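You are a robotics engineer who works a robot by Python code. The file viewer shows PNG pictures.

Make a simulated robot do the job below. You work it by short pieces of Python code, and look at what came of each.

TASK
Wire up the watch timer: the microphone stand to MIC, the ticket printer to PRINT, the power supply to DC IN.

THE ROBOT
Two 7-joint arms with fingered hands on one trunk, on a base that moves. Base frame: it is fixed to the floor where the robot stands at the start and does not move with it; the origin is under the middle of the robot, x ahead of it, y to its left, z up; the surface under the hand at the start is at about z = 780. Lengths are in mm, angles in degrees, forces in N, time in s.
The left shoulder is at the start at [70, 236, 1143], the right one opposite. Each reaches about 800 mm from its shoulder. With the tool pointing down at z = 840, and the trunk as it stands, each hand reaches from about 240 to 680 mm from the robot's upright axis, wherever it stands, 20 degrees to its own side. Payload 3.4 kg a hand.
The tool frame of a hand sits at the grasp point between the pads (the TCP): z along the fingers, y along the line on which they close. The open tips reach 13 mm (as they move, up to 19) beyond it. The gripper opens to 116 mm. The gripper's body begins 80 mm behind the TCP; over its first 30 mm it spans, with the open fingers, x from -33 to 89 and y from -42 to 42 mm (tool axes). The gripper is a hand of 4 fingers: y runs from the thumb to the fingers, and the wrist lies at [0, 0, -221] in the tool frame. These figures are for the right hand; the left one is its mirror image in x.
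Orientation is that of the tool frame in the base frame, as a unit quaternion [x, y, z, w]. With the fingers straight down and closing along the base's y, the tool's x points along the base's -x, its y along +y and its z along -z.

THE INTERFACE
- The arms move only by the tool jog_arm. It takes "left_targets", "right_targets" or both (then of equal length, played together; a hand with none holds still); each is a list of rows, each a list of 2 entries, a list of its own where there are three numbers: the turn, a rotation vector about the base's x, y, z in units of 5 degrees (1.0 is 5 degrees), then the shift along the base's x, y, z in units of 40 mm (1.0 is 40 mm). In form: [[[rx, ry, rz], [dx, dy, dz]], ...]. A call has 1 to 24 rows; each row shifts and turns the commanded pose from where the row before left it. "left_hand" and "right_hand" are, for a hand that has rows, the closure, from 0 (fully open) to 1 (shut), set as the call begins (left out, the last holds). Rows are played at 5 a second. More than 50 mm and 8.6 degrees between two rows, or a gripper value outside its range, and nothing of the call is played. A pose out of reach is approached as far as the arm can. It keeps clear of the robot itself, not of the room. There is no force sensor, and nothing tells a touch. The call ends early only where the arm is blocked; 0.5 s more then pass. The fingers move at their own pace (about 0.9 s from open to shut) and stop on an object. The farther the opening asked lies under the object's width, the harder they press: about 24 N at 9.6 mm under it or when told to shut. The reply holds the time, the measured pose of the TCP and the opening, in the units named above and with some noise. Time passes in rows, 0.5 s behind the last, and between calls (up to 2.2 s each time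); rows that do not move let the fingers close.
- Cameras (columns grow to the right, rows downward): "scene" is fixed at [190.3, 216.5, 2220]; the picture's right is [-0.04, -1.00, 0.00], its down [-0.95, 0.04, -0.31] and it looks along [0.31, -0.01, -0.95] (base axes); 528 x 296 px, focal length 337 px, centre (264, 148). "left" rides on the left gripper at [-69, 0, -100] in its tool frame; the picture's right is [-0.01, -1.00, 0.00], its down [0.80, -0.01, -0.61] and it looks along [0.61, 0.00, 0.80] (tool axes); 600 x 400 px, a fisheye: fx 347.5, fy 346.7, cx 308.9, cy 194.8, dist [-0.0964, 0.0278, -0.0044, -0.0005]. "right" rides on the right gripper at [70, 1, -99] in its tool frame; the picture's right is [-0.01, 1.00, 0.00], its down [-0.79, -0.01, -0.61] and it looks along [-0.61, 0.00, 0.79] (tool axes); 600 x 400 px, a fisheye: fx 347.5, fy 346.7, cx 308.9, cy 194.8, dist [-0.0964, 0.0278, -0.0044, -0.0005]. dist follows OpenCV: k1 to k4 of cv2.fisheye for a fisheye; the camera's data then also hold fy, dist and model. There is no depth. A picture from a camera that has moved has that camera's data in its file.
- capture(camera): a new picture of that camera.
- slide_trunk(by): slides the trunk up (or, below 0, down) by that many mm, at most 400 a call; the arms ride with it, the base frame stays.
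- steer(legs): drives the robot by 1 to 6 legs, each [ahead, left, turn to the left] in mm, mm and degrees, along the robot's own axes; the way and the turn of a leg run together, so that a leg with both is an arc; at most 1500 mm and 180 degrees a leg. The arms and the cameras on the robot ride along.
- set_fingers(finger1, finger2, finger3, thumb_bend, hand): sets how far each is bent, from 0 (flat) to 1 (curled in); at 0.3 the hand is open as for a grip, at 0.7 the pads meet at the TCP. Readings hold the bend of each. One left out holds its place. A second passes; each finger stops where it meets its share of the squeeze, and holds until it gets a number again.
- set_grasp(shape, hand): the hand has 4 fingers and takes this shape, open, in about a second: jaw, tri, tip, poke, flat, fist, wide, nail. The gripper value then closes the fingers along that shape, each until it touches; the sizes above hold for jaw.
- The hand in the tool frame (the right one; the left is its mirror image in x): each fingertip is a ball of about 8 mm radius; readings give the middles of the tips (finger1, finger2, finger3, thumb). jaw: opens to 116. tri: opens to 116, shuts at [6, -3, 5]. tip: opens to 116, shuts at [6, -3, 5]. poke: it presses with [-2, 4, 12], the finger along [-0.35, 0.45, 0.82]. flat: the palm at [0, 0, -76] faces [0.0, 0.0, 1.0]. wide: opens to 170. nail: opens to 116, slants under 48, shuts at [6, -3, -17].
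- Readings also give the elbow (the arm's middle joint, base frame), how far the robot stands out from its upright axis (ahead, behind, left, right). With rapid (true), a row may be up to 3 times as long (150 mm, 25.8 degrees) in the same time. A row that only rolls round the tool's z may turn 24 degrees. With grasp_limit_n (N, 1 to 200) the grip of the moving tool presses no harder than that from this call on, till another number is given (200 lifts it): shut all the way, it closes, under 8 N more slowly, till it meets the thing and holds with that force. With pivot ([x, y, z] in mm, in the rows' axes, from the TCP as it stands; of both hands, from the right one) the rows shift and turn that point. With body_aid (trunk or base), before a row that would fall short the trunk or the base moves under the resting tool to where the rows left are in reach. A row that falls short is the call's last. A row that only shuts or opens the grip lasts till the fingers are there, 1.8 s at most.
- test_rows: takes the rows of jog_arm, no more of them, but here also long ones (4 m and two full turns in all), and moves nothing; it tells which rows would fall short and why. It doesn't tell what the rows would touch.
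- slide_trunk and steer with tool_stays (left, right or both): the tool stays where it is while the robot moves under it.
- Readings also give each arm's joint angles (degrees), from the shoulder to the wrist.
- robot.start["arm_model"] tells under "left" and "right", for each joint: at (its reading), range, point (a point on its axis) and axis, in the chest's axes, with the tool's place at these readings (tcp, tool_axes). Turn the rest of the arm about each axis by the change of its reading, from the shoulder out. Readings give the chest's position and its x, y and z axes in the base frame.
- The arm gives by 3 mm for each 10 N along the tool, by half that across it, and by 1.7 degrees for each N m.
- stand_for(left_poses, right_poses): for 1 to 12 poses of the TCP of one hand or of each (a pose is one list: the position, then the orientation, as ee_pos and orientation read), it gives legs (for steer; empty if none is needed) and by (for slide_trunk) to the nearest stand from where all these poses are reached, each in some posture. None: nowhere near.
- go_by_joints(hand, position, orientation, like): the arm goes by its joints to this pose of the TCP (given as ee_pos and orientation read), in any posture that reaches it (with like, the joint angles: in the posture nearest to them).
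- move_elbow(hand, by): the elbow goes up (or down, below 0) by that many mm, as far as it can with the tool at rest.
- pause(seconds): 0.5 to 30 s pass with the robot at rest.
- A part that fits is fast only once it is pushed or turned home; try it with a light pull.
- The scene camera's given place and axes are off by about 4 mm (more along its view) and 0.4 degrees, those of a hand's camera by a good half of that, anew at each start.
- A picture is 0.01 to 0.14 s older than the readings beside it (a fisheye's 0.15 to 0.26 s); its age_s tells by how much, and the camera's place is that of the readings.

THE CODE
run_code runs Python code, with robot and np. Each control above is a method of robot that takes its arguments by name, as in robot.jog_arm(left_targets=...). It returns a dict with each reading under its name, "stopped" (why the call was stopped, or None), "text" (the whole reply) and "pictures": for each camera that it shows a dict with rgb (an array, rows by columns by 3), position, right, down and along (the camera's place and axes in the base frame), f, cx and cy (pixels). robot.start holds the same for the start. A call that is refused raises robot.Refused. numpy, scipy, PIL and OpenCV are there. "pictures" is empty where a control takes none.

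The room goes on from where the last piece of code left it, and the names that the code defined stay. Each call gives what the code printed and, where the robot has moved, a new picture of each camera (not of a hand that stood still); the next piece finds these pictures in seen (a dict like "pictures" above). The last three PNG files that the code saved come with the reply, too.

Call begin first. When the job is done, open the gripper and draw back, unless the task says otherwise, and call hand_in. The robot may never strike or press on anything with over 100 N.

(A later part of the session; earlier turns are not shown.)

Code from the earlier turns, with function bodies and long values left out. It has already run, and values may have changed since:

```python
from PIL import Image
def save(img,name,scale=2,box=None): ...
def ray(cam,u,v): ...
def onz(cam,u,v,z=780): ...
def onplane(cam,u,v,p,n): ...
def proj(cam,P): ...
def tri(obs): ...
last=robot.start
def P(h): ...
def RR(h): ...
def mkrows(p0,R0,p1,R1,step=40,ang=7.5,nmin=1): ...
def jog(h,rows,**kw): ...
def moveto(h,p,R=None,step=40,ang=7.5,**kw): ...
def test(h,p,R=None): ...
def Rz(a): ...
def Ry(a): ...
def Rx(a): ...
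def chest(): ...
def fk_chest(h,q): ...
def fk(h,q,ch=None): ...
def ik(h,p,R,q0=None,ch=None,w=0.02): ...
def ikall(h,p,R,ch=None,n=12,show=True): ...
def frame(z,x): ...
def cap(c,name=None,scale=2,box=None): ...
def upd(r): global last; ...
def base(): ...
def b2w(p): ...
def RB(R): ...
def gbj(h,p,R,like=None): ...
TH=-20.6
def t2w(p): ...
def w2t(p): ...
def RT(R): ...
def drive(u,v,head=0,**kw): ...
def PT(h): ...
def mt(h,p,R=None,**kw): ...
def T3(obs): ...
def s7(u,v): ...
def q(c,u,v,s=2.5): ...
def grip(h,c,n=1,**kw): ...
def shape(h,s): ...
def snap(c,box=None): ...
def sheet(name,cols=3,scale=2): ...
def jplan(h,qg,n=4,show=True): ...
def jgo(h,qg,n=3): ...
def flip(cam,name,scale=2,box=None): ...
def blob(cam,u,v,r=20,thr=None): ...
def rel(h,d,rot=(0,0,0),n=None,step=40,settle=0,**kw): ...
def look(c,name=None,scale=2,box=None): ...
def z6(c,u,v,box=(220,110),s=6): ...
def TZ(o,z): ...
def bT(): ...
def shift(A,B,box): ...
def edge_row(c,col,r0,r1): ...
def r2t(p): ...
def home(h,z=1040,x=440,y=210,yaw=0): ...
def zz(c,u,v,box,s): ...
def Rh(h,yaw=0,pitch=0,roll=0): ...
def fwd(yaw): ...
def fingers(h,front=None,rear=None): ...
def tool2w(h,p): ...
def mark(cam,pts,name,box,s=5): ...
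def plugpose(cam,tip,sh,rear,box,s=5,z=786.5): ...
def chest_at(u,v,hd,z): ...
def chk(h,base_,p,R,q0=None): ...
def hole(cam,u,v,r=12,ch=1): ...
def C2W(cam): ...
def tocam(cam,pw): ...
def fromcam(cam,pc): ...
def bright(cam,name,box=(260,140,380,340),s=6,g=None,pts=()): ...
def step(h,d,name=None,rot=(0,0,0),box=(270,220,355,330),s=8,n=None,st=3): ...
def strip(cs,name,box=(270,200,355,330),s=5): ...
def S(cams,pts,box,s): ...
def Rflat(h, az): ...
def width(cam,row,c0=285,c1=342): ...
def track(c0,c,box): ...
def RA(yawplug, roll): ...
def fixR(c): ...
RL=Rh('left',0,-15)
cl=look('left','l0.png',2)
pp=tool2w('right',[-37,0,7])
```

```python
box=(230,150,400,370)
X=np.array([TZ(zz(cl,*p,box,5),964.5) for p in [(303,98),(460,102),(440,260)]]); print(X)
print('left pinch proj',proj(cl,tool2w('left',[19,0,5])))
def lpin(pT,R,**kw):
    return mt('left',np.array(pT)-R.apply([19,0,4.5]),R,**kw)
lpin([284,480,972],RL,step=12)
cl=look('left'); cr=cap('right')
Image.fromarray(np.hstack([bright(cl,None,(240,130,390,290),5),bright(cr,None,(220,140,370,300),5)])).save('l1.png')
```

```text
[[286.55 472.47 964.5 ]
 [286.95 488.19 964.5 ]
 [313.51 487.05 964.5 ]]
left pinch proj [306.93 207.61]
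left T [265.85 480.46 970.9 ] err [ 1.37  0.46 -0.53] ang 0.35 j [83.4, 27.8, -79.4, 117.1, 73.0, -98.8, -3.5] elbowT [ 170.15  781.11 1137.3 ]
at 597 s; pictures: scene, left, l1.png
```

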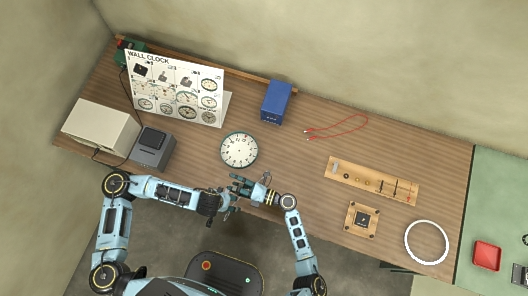

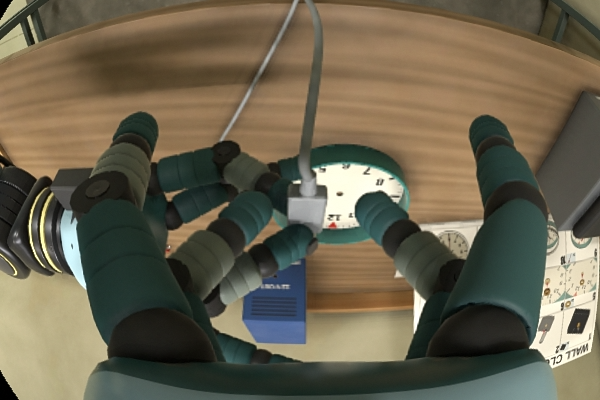

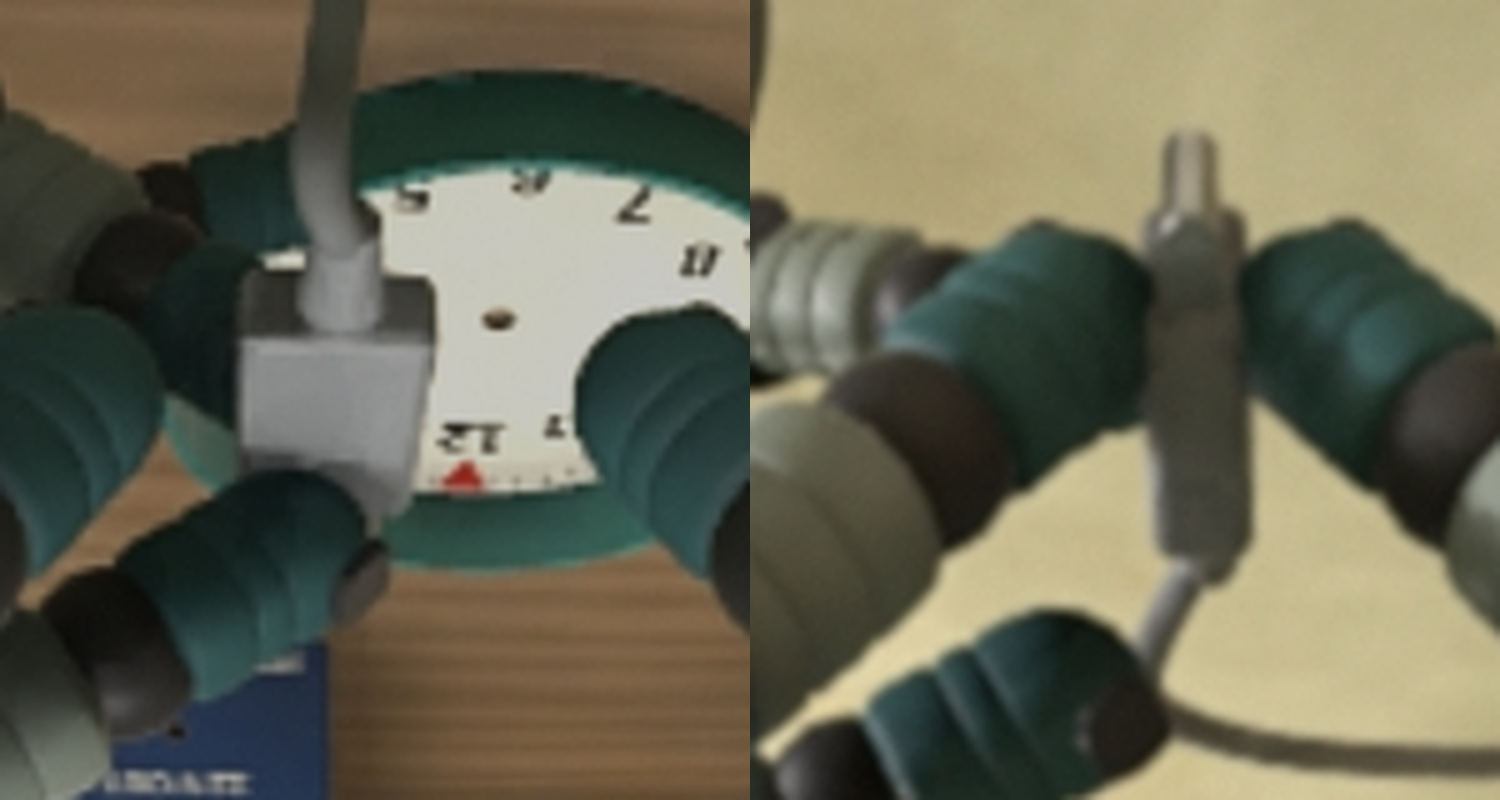

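```python
def both(name='l1.png',bl=(240,130,390,290),br=(220,140,370,300),s=5):
    global cl,cr
    cl=look('left'); cr=cap('right')
    Image.fromarray(np.hstack([bright(cl,None,bl,s),bright(cr,None,br,s)])).save(name)
    print('L pinch',w2t(tool2w('left',[19,0,4.5])),'R pinch',w2t(tool2w('right',[-19,0,3.5])))
lpin([290,477.5,961],RL,step=5)
fingers('left',front=0.625)
both()
```

```text
left T [269.07 478.14 960.6 ] err [-1.41  0.64  0.17] ang 0.47 j [82.3, 27.6, -80.4, 116.4, 71.4, -97.2, -4.3] elbowT [ 169.75  776.79 1130.5 ]
left tips [[-19.1, 65.3, 5.0], [18.3, 19.5, 4.5], [18.8, -19.0, 4.8], [-17.7, -65.5, 5.3]] bend [0.3, 0.62, 0.62, 0.25] gap 117.0
L pinch [288.66 477.87 961.28] R pinch [309.42 473.71 960.34]
at 600 s; pictures: scene, left, l1.png
```

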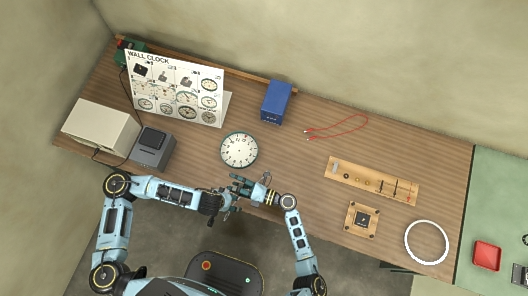

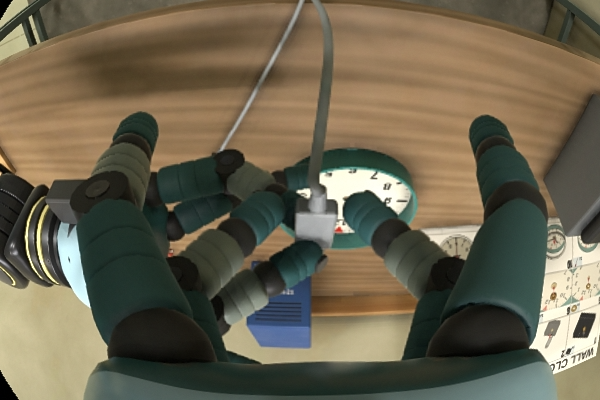

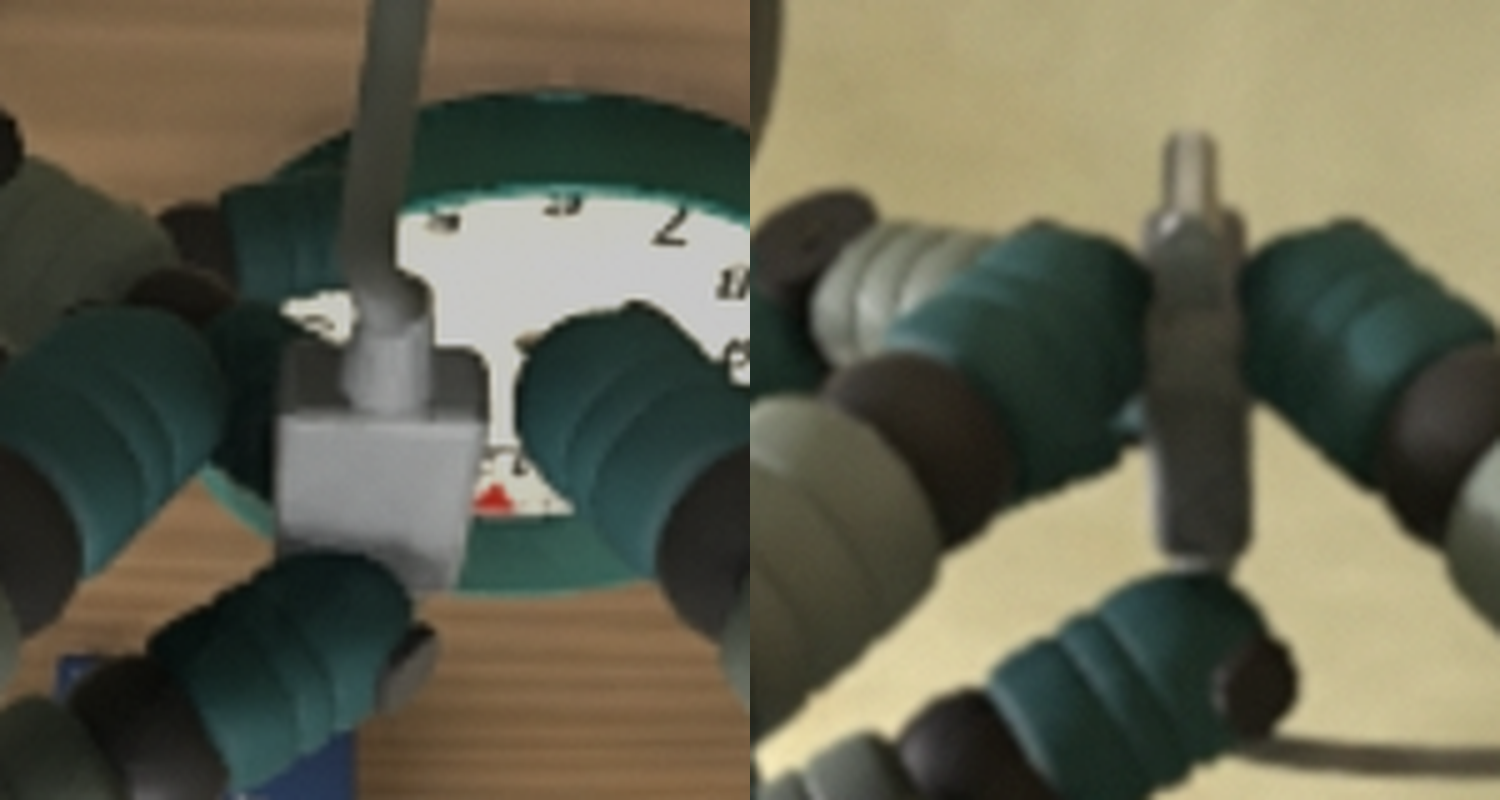

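```python
rel('left',[4.5,0.6,-2.4],step=3,settle=1)
both('l0.png')
fingers('left',front=0.65)
both()
```

```text
L pinch [292.34 478.61 957.68] R pinch [309.45 473.62 960.34]
left tips [[-19.1, 65.3, 5.0], [19.5, 16.1, 4.5], [18.6, -14.5, 4.9], [-17.7, -65.5, 5.3]] bend [0.3, 0.65, 0.65, 0.25] gap 117.0
L pinch [292.34 478.61 957.58] R pinch [309.38 473.81 960.44]
at 603 s; pictures: scene, left, l0.png, l1.png
```

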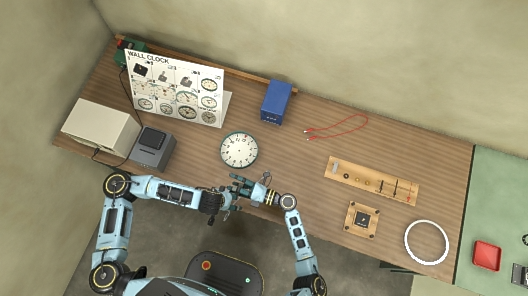

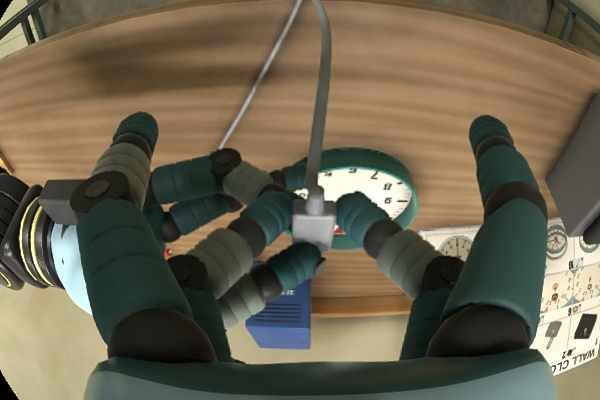

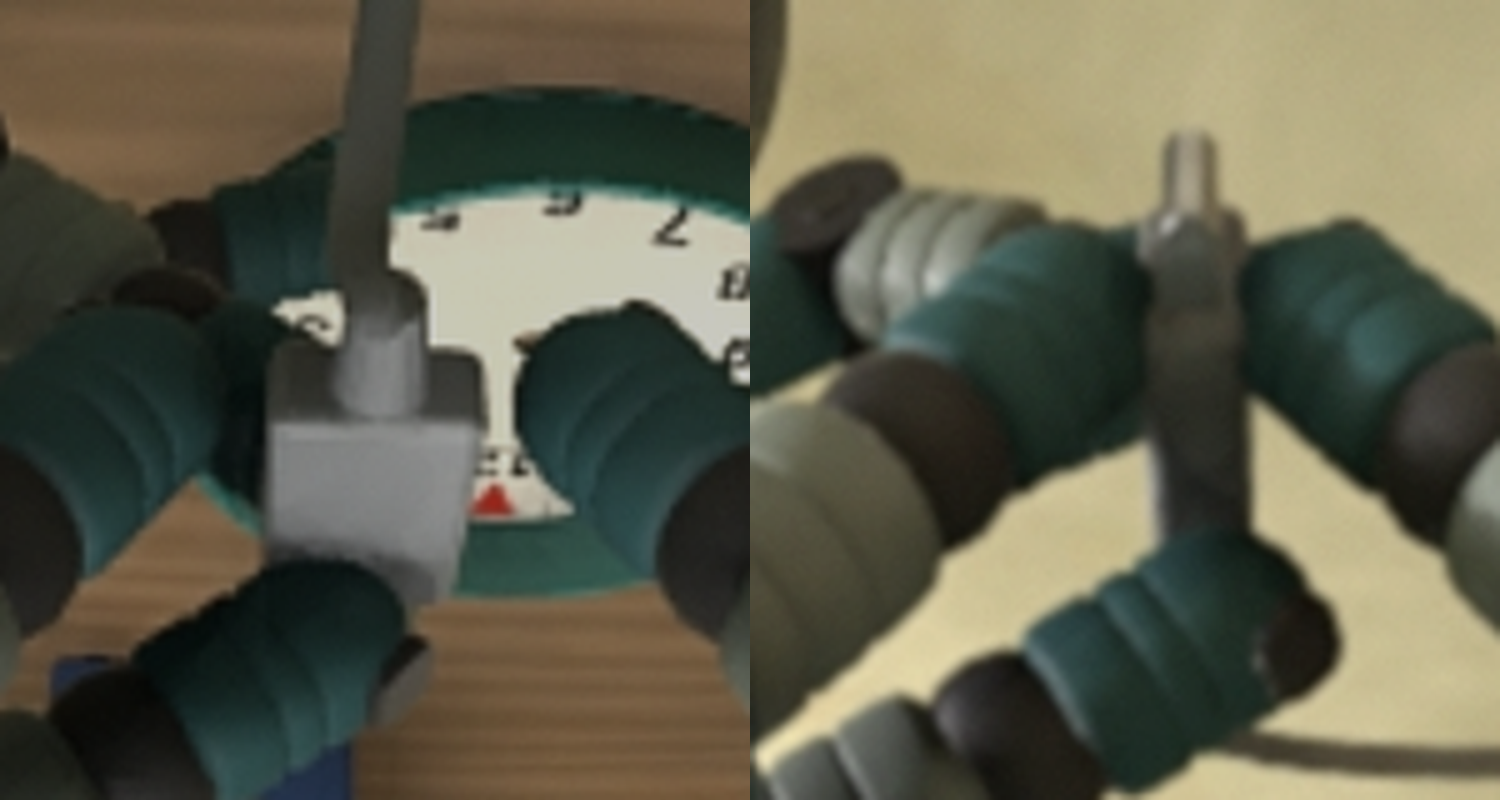

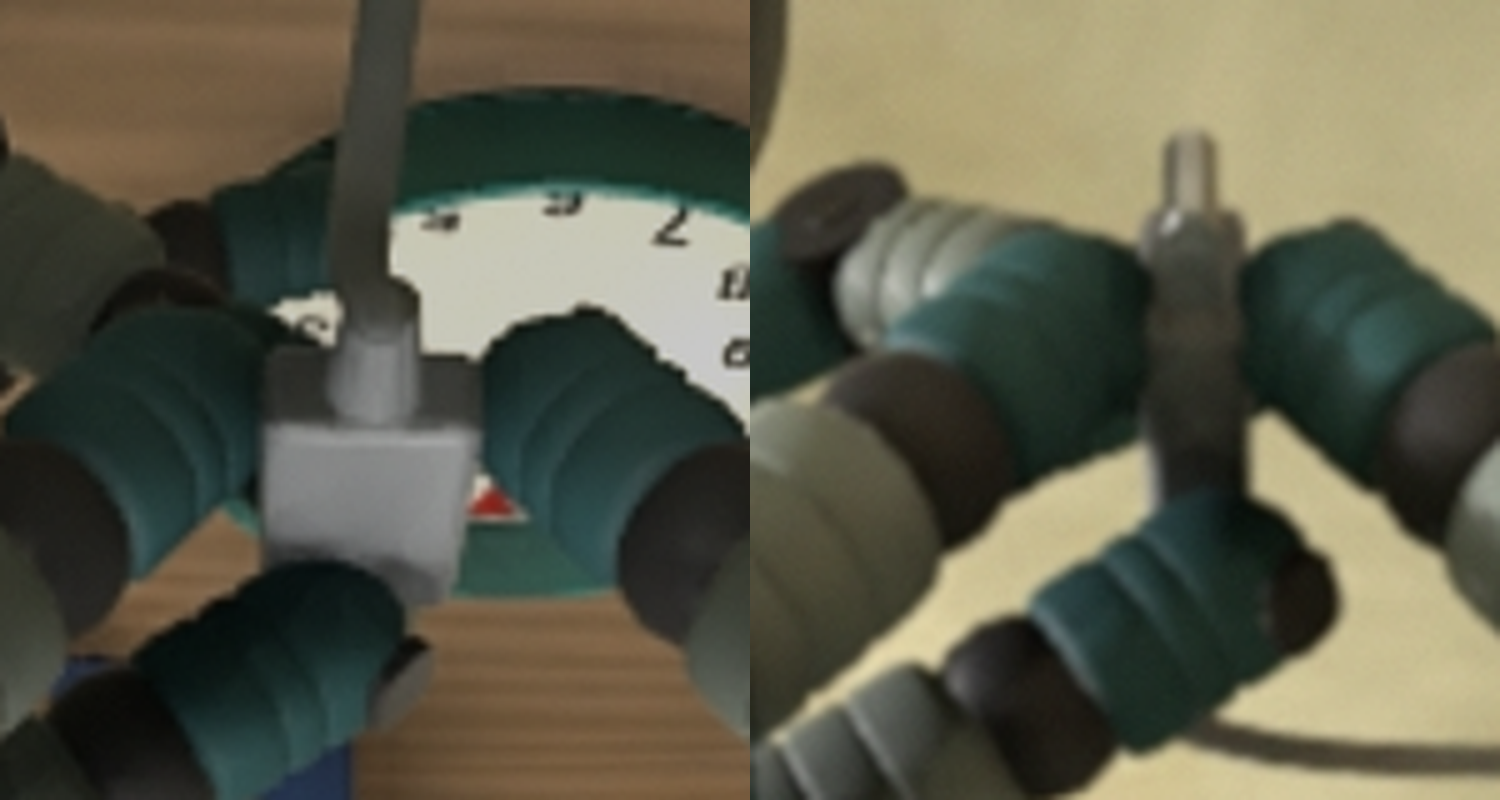

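```python
fingers('left',front=0.63)
rel('left',[2.6,0,0.9],step=3,settle=1)
both('l0.png')
fingers('left',front=0.70)
both()
```

```text
left tips [[-19.1, 65.3, 5.0], [18.8, 18.4, 3.5], [19.0, -18.0, 4.4], [-17.7, -65.5, 5.3]] bend [0.3, 0.63, 0.63, 0.25] gap 117.0
L pinch [294.66 478.06 959.68] R pinch [309.45 473.62 960.34]
left tips [[-19.1, 65.3, 5.0], [19.5, 14.3, 7.5], [19.4, -13.8, 7.0], [-17.7, -65.5, 5.3]] bend [0.3, 0.64, 0.65, 0.25] gap 117.0
L pinch [295.95 477.48 959.64] R pinch [311.56 474.44 960.71]
at 606 s; pictures: scene, l0.png, l1.png
```

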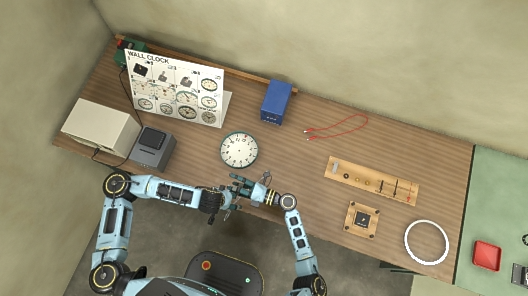

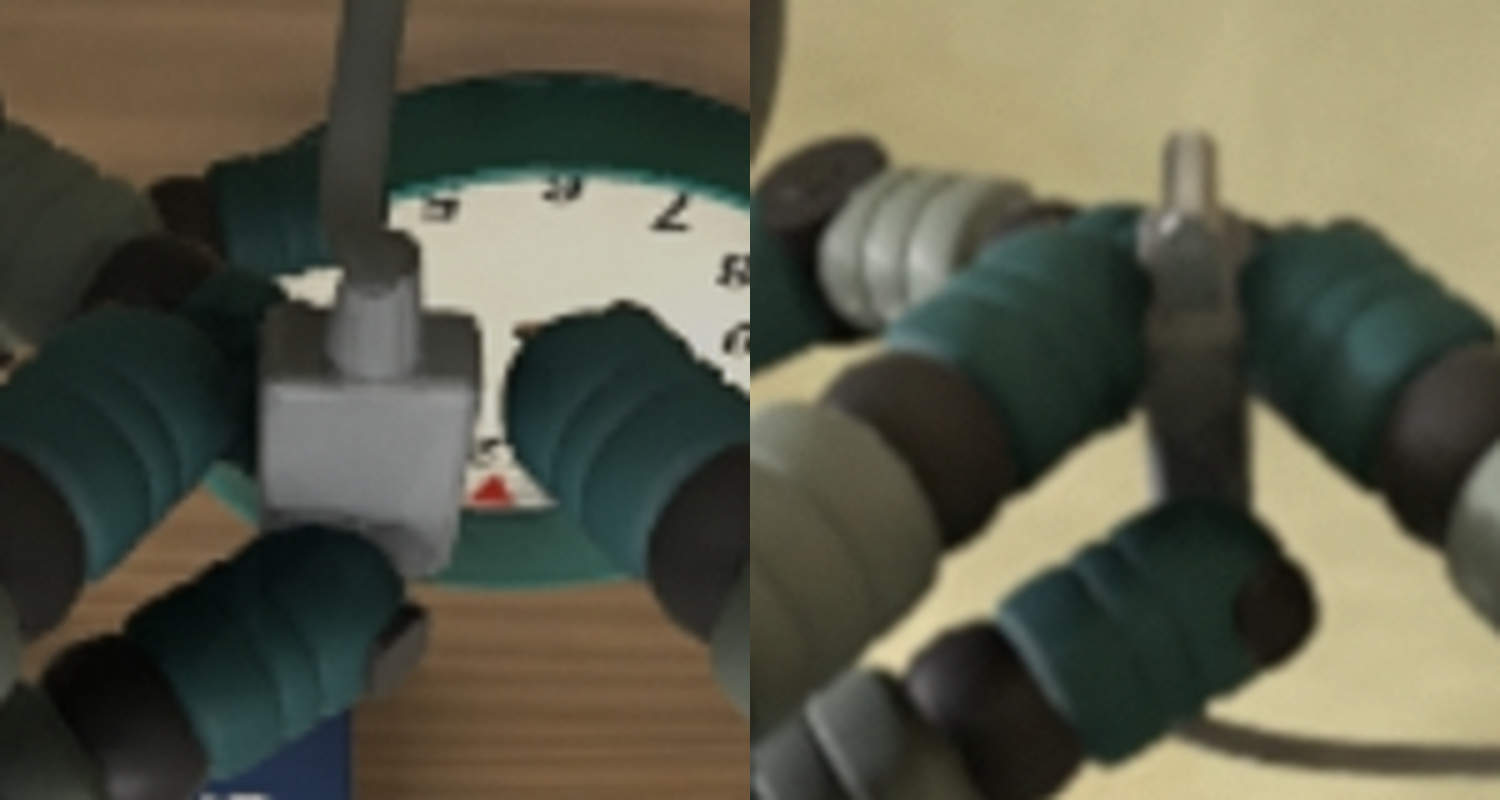

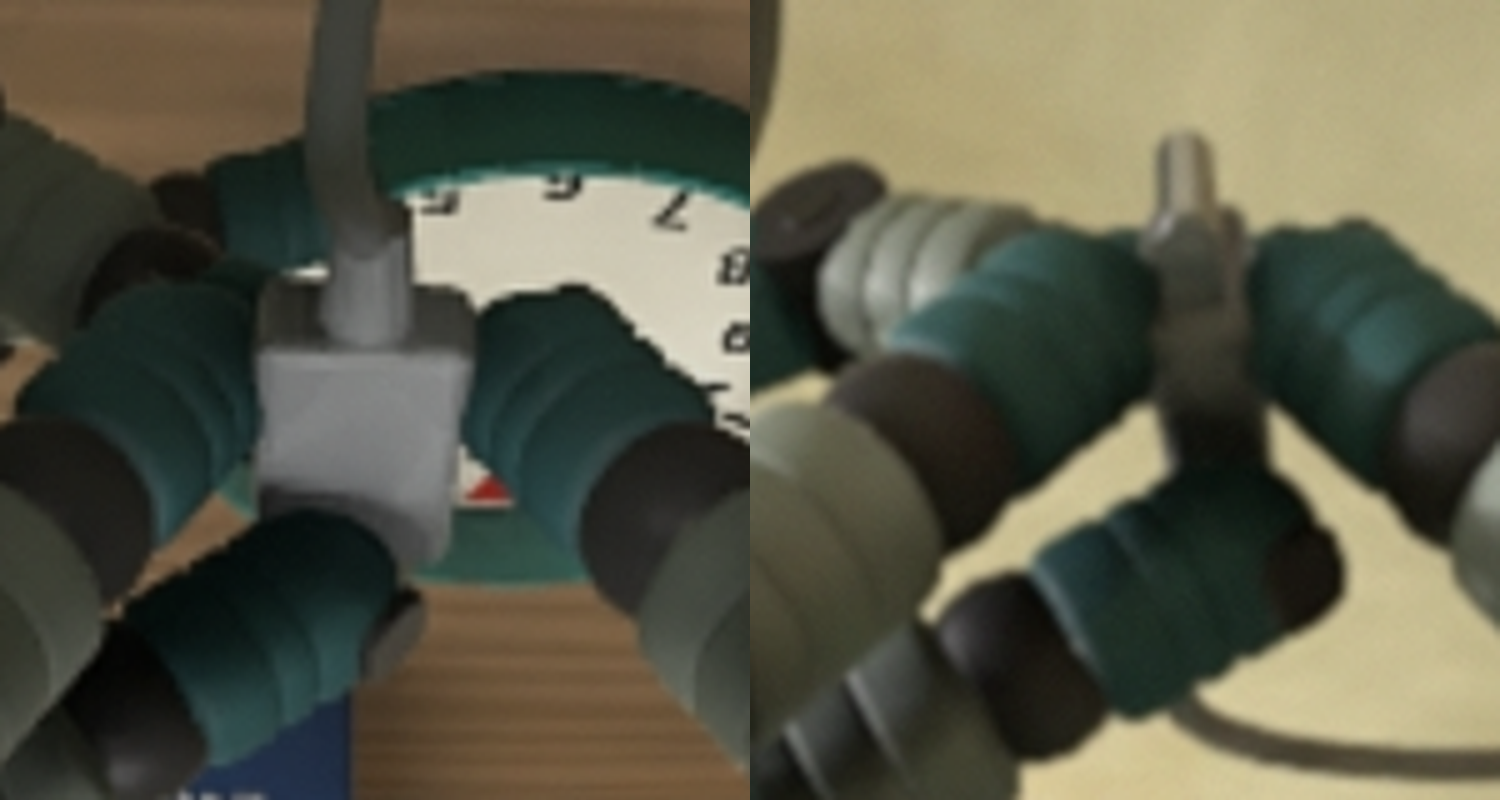

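```python
rel('left',[0,0,2.0],step=3,settle=1)
both('l0.png')
fingers('right',front=0.6)
rel('right',[12,-10,0],step=8)
rel('right',[20,-70,0],step=25)
both()
print(last['left_fingertips'])
```

```text
L pinch [294.72 478.23 961.44] R pinch [311.66 474.56 961.04]
right tips [[19.2, 68.2, 4.7], [-18.9, 23.9, 3.5], [-18.7, -22.6, 5.2], [19.6, -67.7, 4.0]] bend [0.28, 0.6, 0.6, 0.26] gap 121.3
L pinch [294.92 477.98 961.28] R pinch [343.51 396.34 960.83]
[[-19.1, 65.3, 5.0], [19.5, 14.3, 7.5], [19.4, -13.8, 7.0], [-17.7, -65.5, 5.3]]
at 611 s; pictures: scene, right, l0.png, l1.png
```

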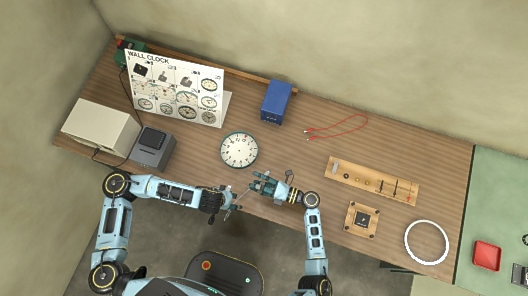

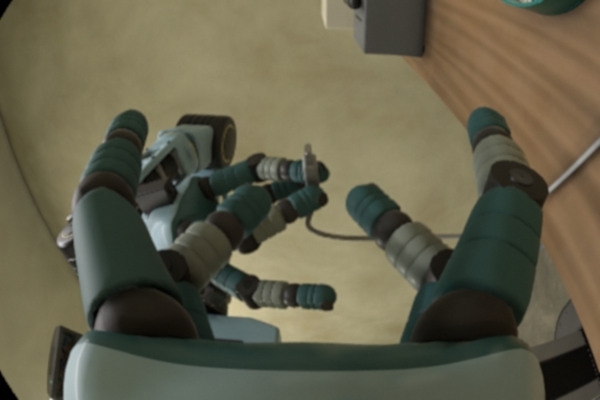

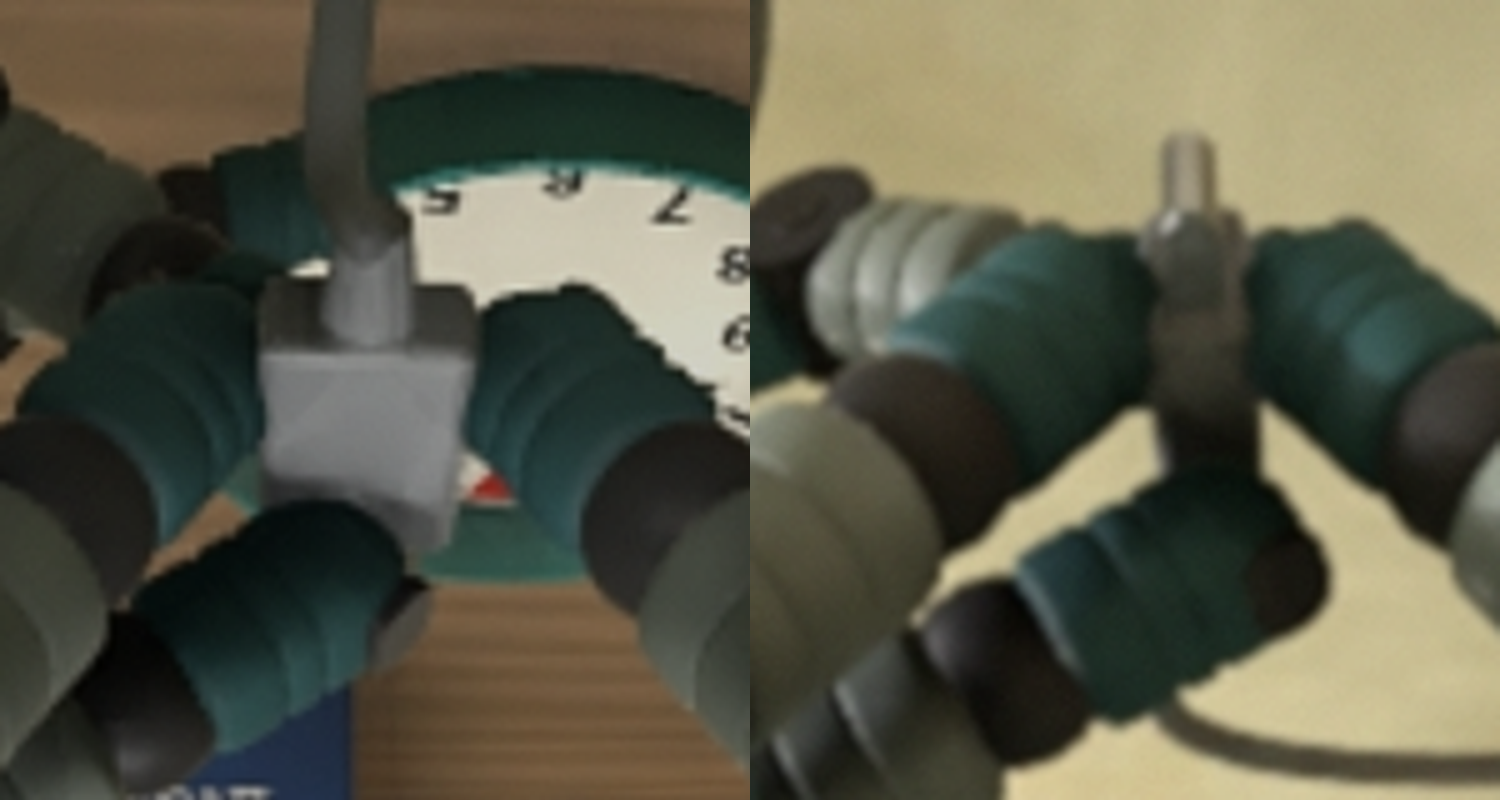

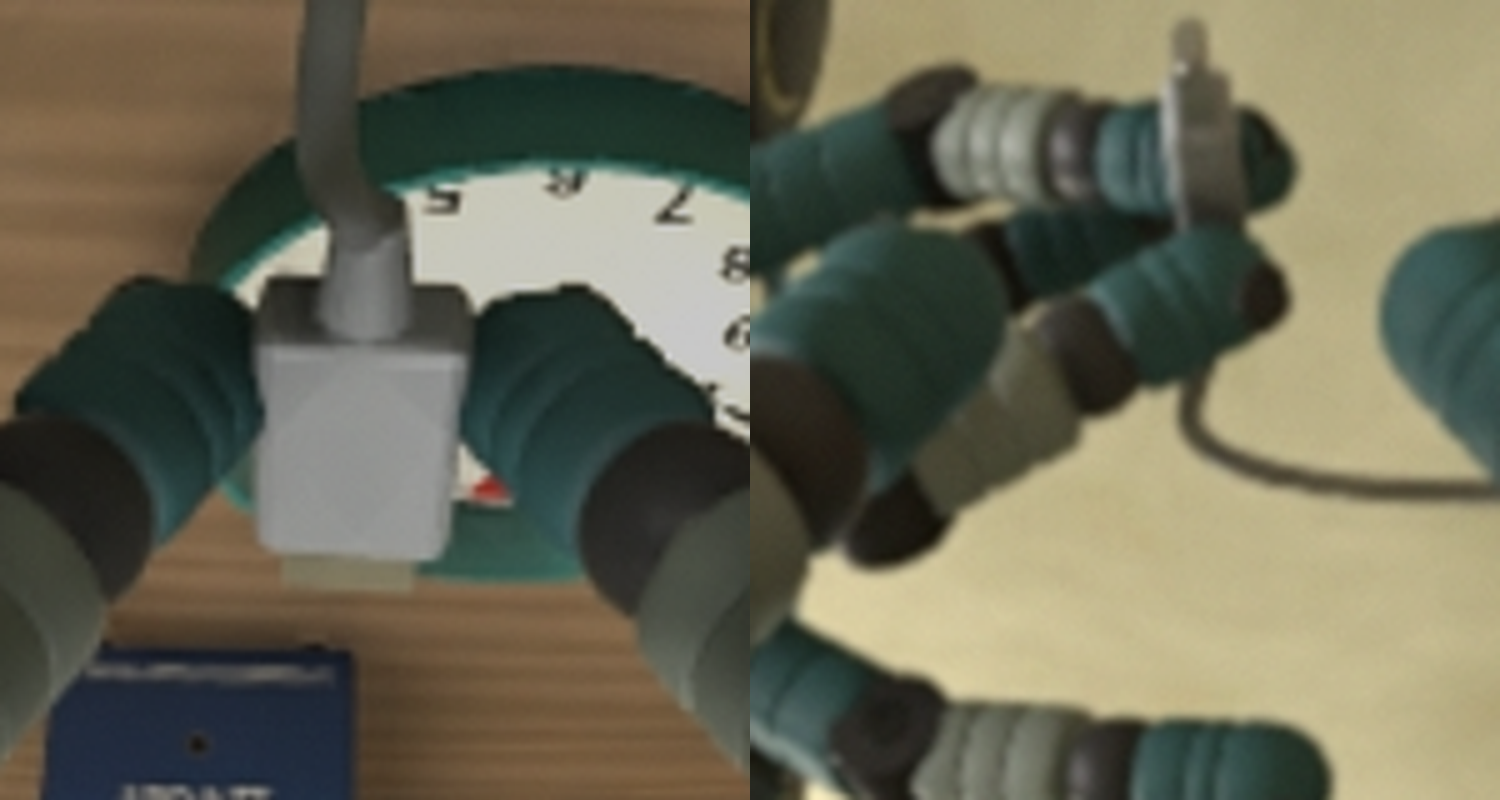

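```python
L2ref=cl
mt('right',[400,340,980],RA(0,90))
mt('left',[270,560,950],Rh('left',0,-10.5),step=30)
test('right',t2w([430,390,900]),RT(Rh('right',-90)))
mt('right',[430,390,900],Rh('right',-90))
cr=look('right','r0.png',2); s=cap('scene','s.png',4,(150,100,400,260))
```

```text
right T [398.38 339.05 980.1 ] err [-1.62 -0.95  0.1 ] ang 0.5 j [42.7, 31.7, -36.5, 62.7, 135.4, -78.4, 89.3] elbowT [  96.16   75.57 1004.  ]
left T [269.82 559.72 949.5 ] err [-0.18 -0.28 -0.5 ] ang 0.37 j [79.5, 43.9, -78.9, 122.0, 74.8, -94.8, -13.9] elbowT [ 126.55  843.67 1131.1 ]
every row is in reach
right fingertips at the last pose, as now bent (base frame): [[610.0, 206.0, 894.0], [554.0, 186.0, 893.0], [511.0, 202.0, 893.0], [482.0, 254.0, 895.0]]
right T [429.9 388.5 898.9] err [-0.1 -1.5 -1.1] ang 0.6 j [81.0, 6.8, -81.6, 50.6, 78.8, -89.8, 43.1] elbowT [ 189.85  201.48 1127.6 ]
at 618 s; pictures: scene, right, left, r0.png, s.png
```

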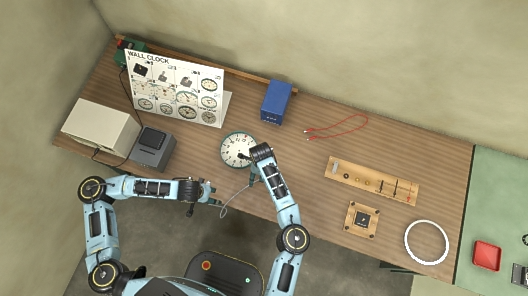

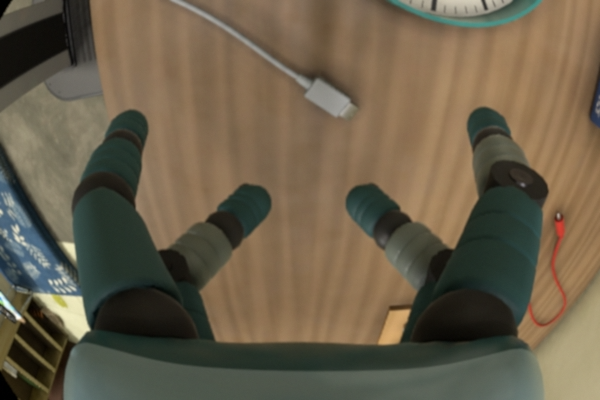

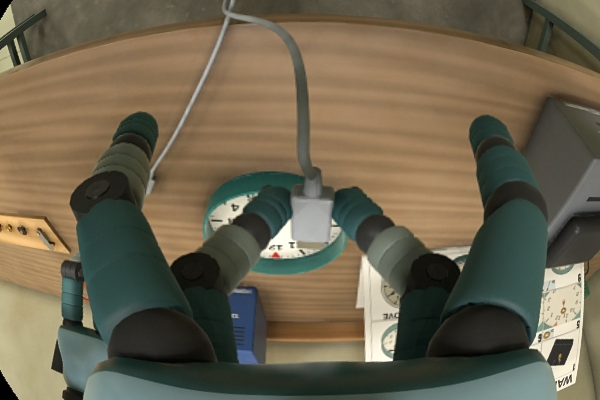

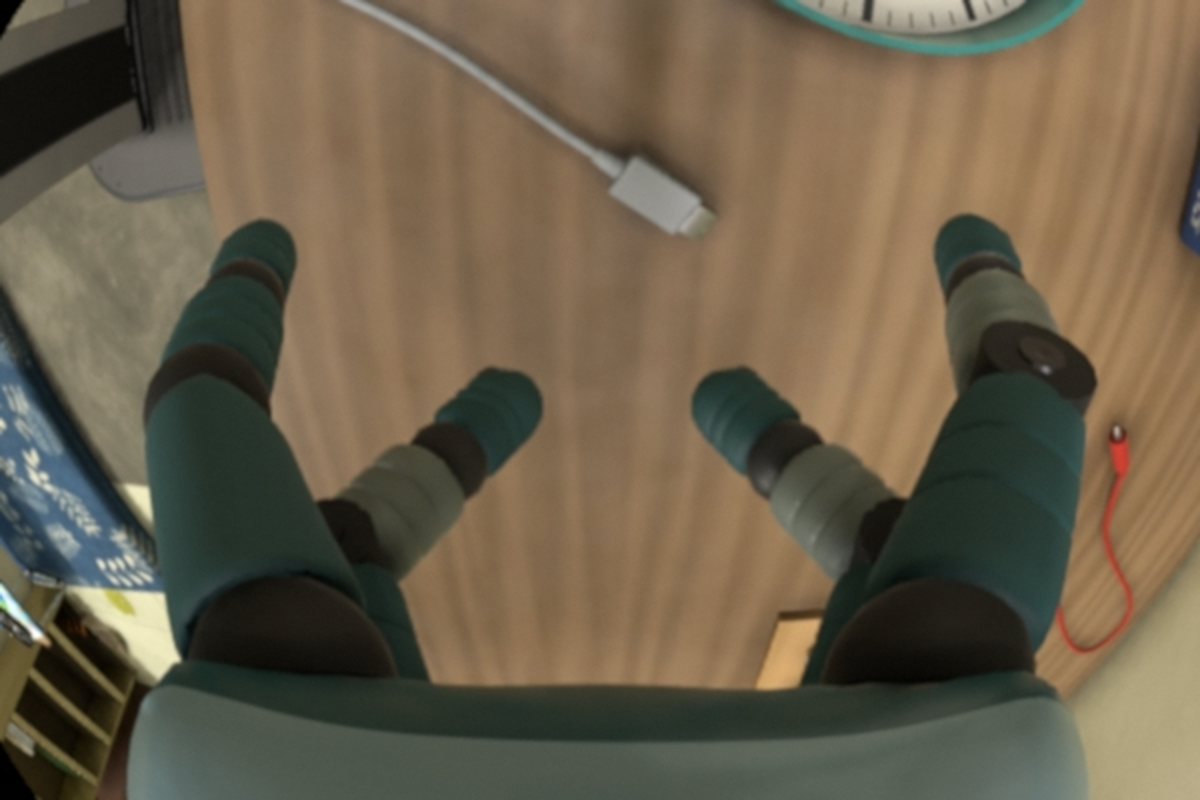

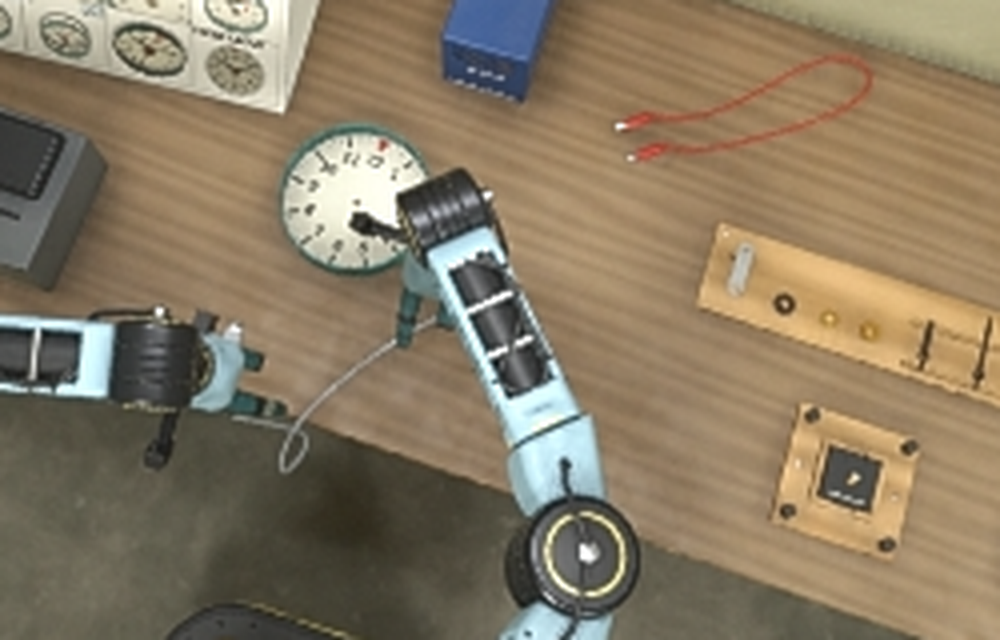

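```python
p1=TZ((fixR(cr),331,97),789); print('plug1',p1)
home('right',z=1000,x=430,y=230,yaw=0)
for b in [(-200,620),(-230,620),(-200,680)]:
    try: chk('left',(b[0],b[1],0,1164),[255,873,822],Rh('left',0,-10.5),np.array(last['left_joint angles']))
    except Exception as e: print(e)
```

```text
plug1 [447.34 374.32 789.  ]
right T [277.21 212.63 999.9 ] err [-0.02  0.79 -0.1 ] ang 0.49 j [84.6, 58.9, -73.4, 114.0, 92.2, -101.5, -34.9] elbowT [  82.12  -15.82 1156.7 ]
left (-200, 620, 0, 1164) [255, 873, 822] q [ 61.  62. -80. 112.  64. -75. -38.] err 0.0 mg 32 elbow [   3. 1086. 1095.]
left (-230, 620, 0, 1164) [255, 873, 822] q [ 64.  58. -81. 105.  65. -74. -41.] err 0.0 mg 39 elbow [  -8. 1073. 1094.]
left (-200, 680, 0, 1164) [255, 873, 822] q [ 67.  53. -86. 112.  62. -77. -28.] err 0.0 mg 32 elbow [  41. 1118. 1092.]
at 621 s; pictures: scene, right
```

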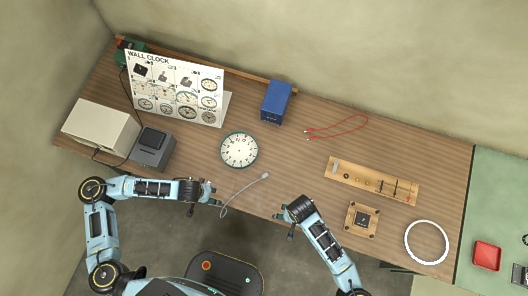

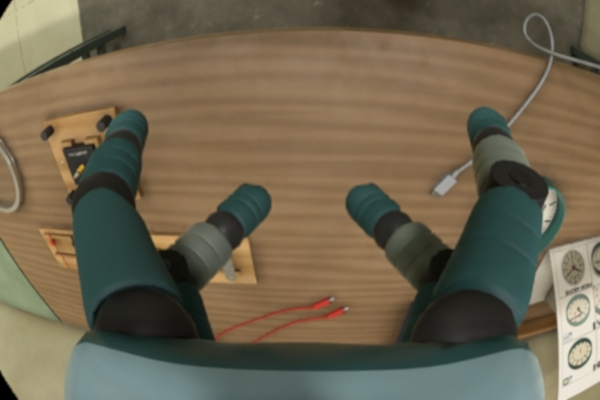

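```python
RL=Rh('left',0,-10.5)
mt('left',[285,580,890],RL,step=30)
drive(-205,600,0)
print(PT('left'))
mt('left',[225,840,870],RL,step=25)
V=[look('left','l0.png',2)]
s=cap('scene','s.png',4,(100,100,350,260))
```

```text
left T [285.47 580.88 888.4 ] err [ 0.47  0.88 -1.6 ] ang 0.41 j [73.2, 47.2, -82.6, 118.2, 67.9, -87.2, -19.5] elbowT [ 115.79  857.25 1108.2 ]
base T [-202.31  598.49    0.  ] 0.0 stands out [481.0, 263.0, 482.0, 525.0]
[231.27 742.44 888.9 ]
left T [224.73 838.27 869.6 ] err [-0.27 -1.73 -0.4 ] ang 0.23 j [69.1, 65.7, -81.8, 122.3, 67.7, -79.6, -32.5] elbowT [  -9.93 1073.76 1120.5 ]
at 627 s; pictures: scene, right, left, l0.png, s.png
```

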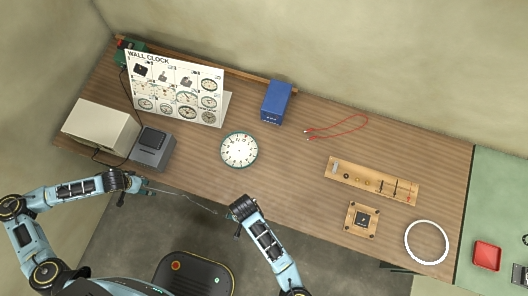

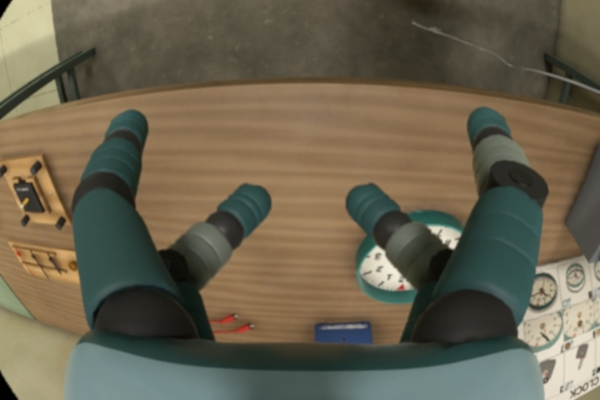

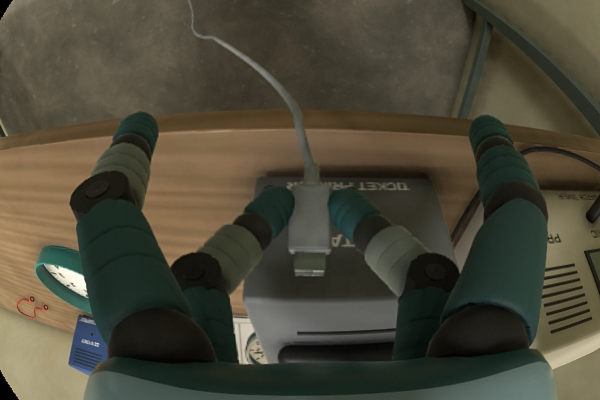

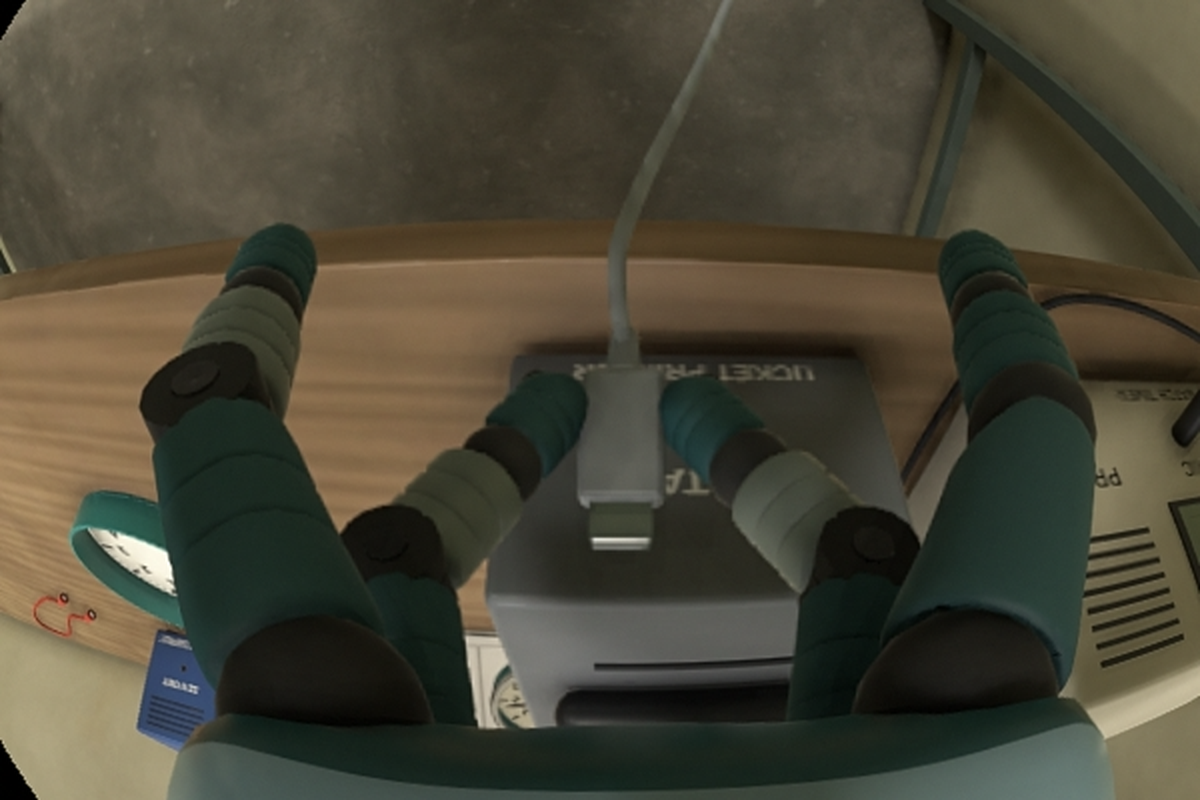

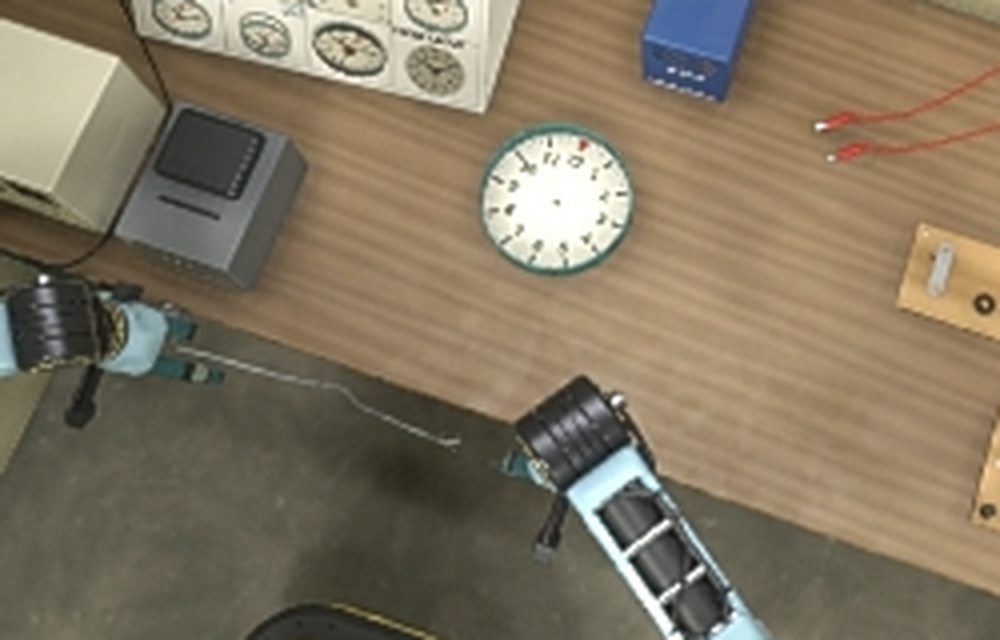

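```python
upd(robot.pause(seconds=2))
cl=cap('left','l0.png',2); bright(cl,'l1.png',(250,140,380,300),6)
cr=cap('right','r0.png',2)
print(last['left_fingertips'])
```

```text
[[-19.1, 65.3, 5.0], [19.5, 14.3, 7.5], [19.2, -13.4, 7.2], [-17.7, -65.5, 5.3]]
at 632 s; pictures: scene, l0.png, l1.png, r0.png
```

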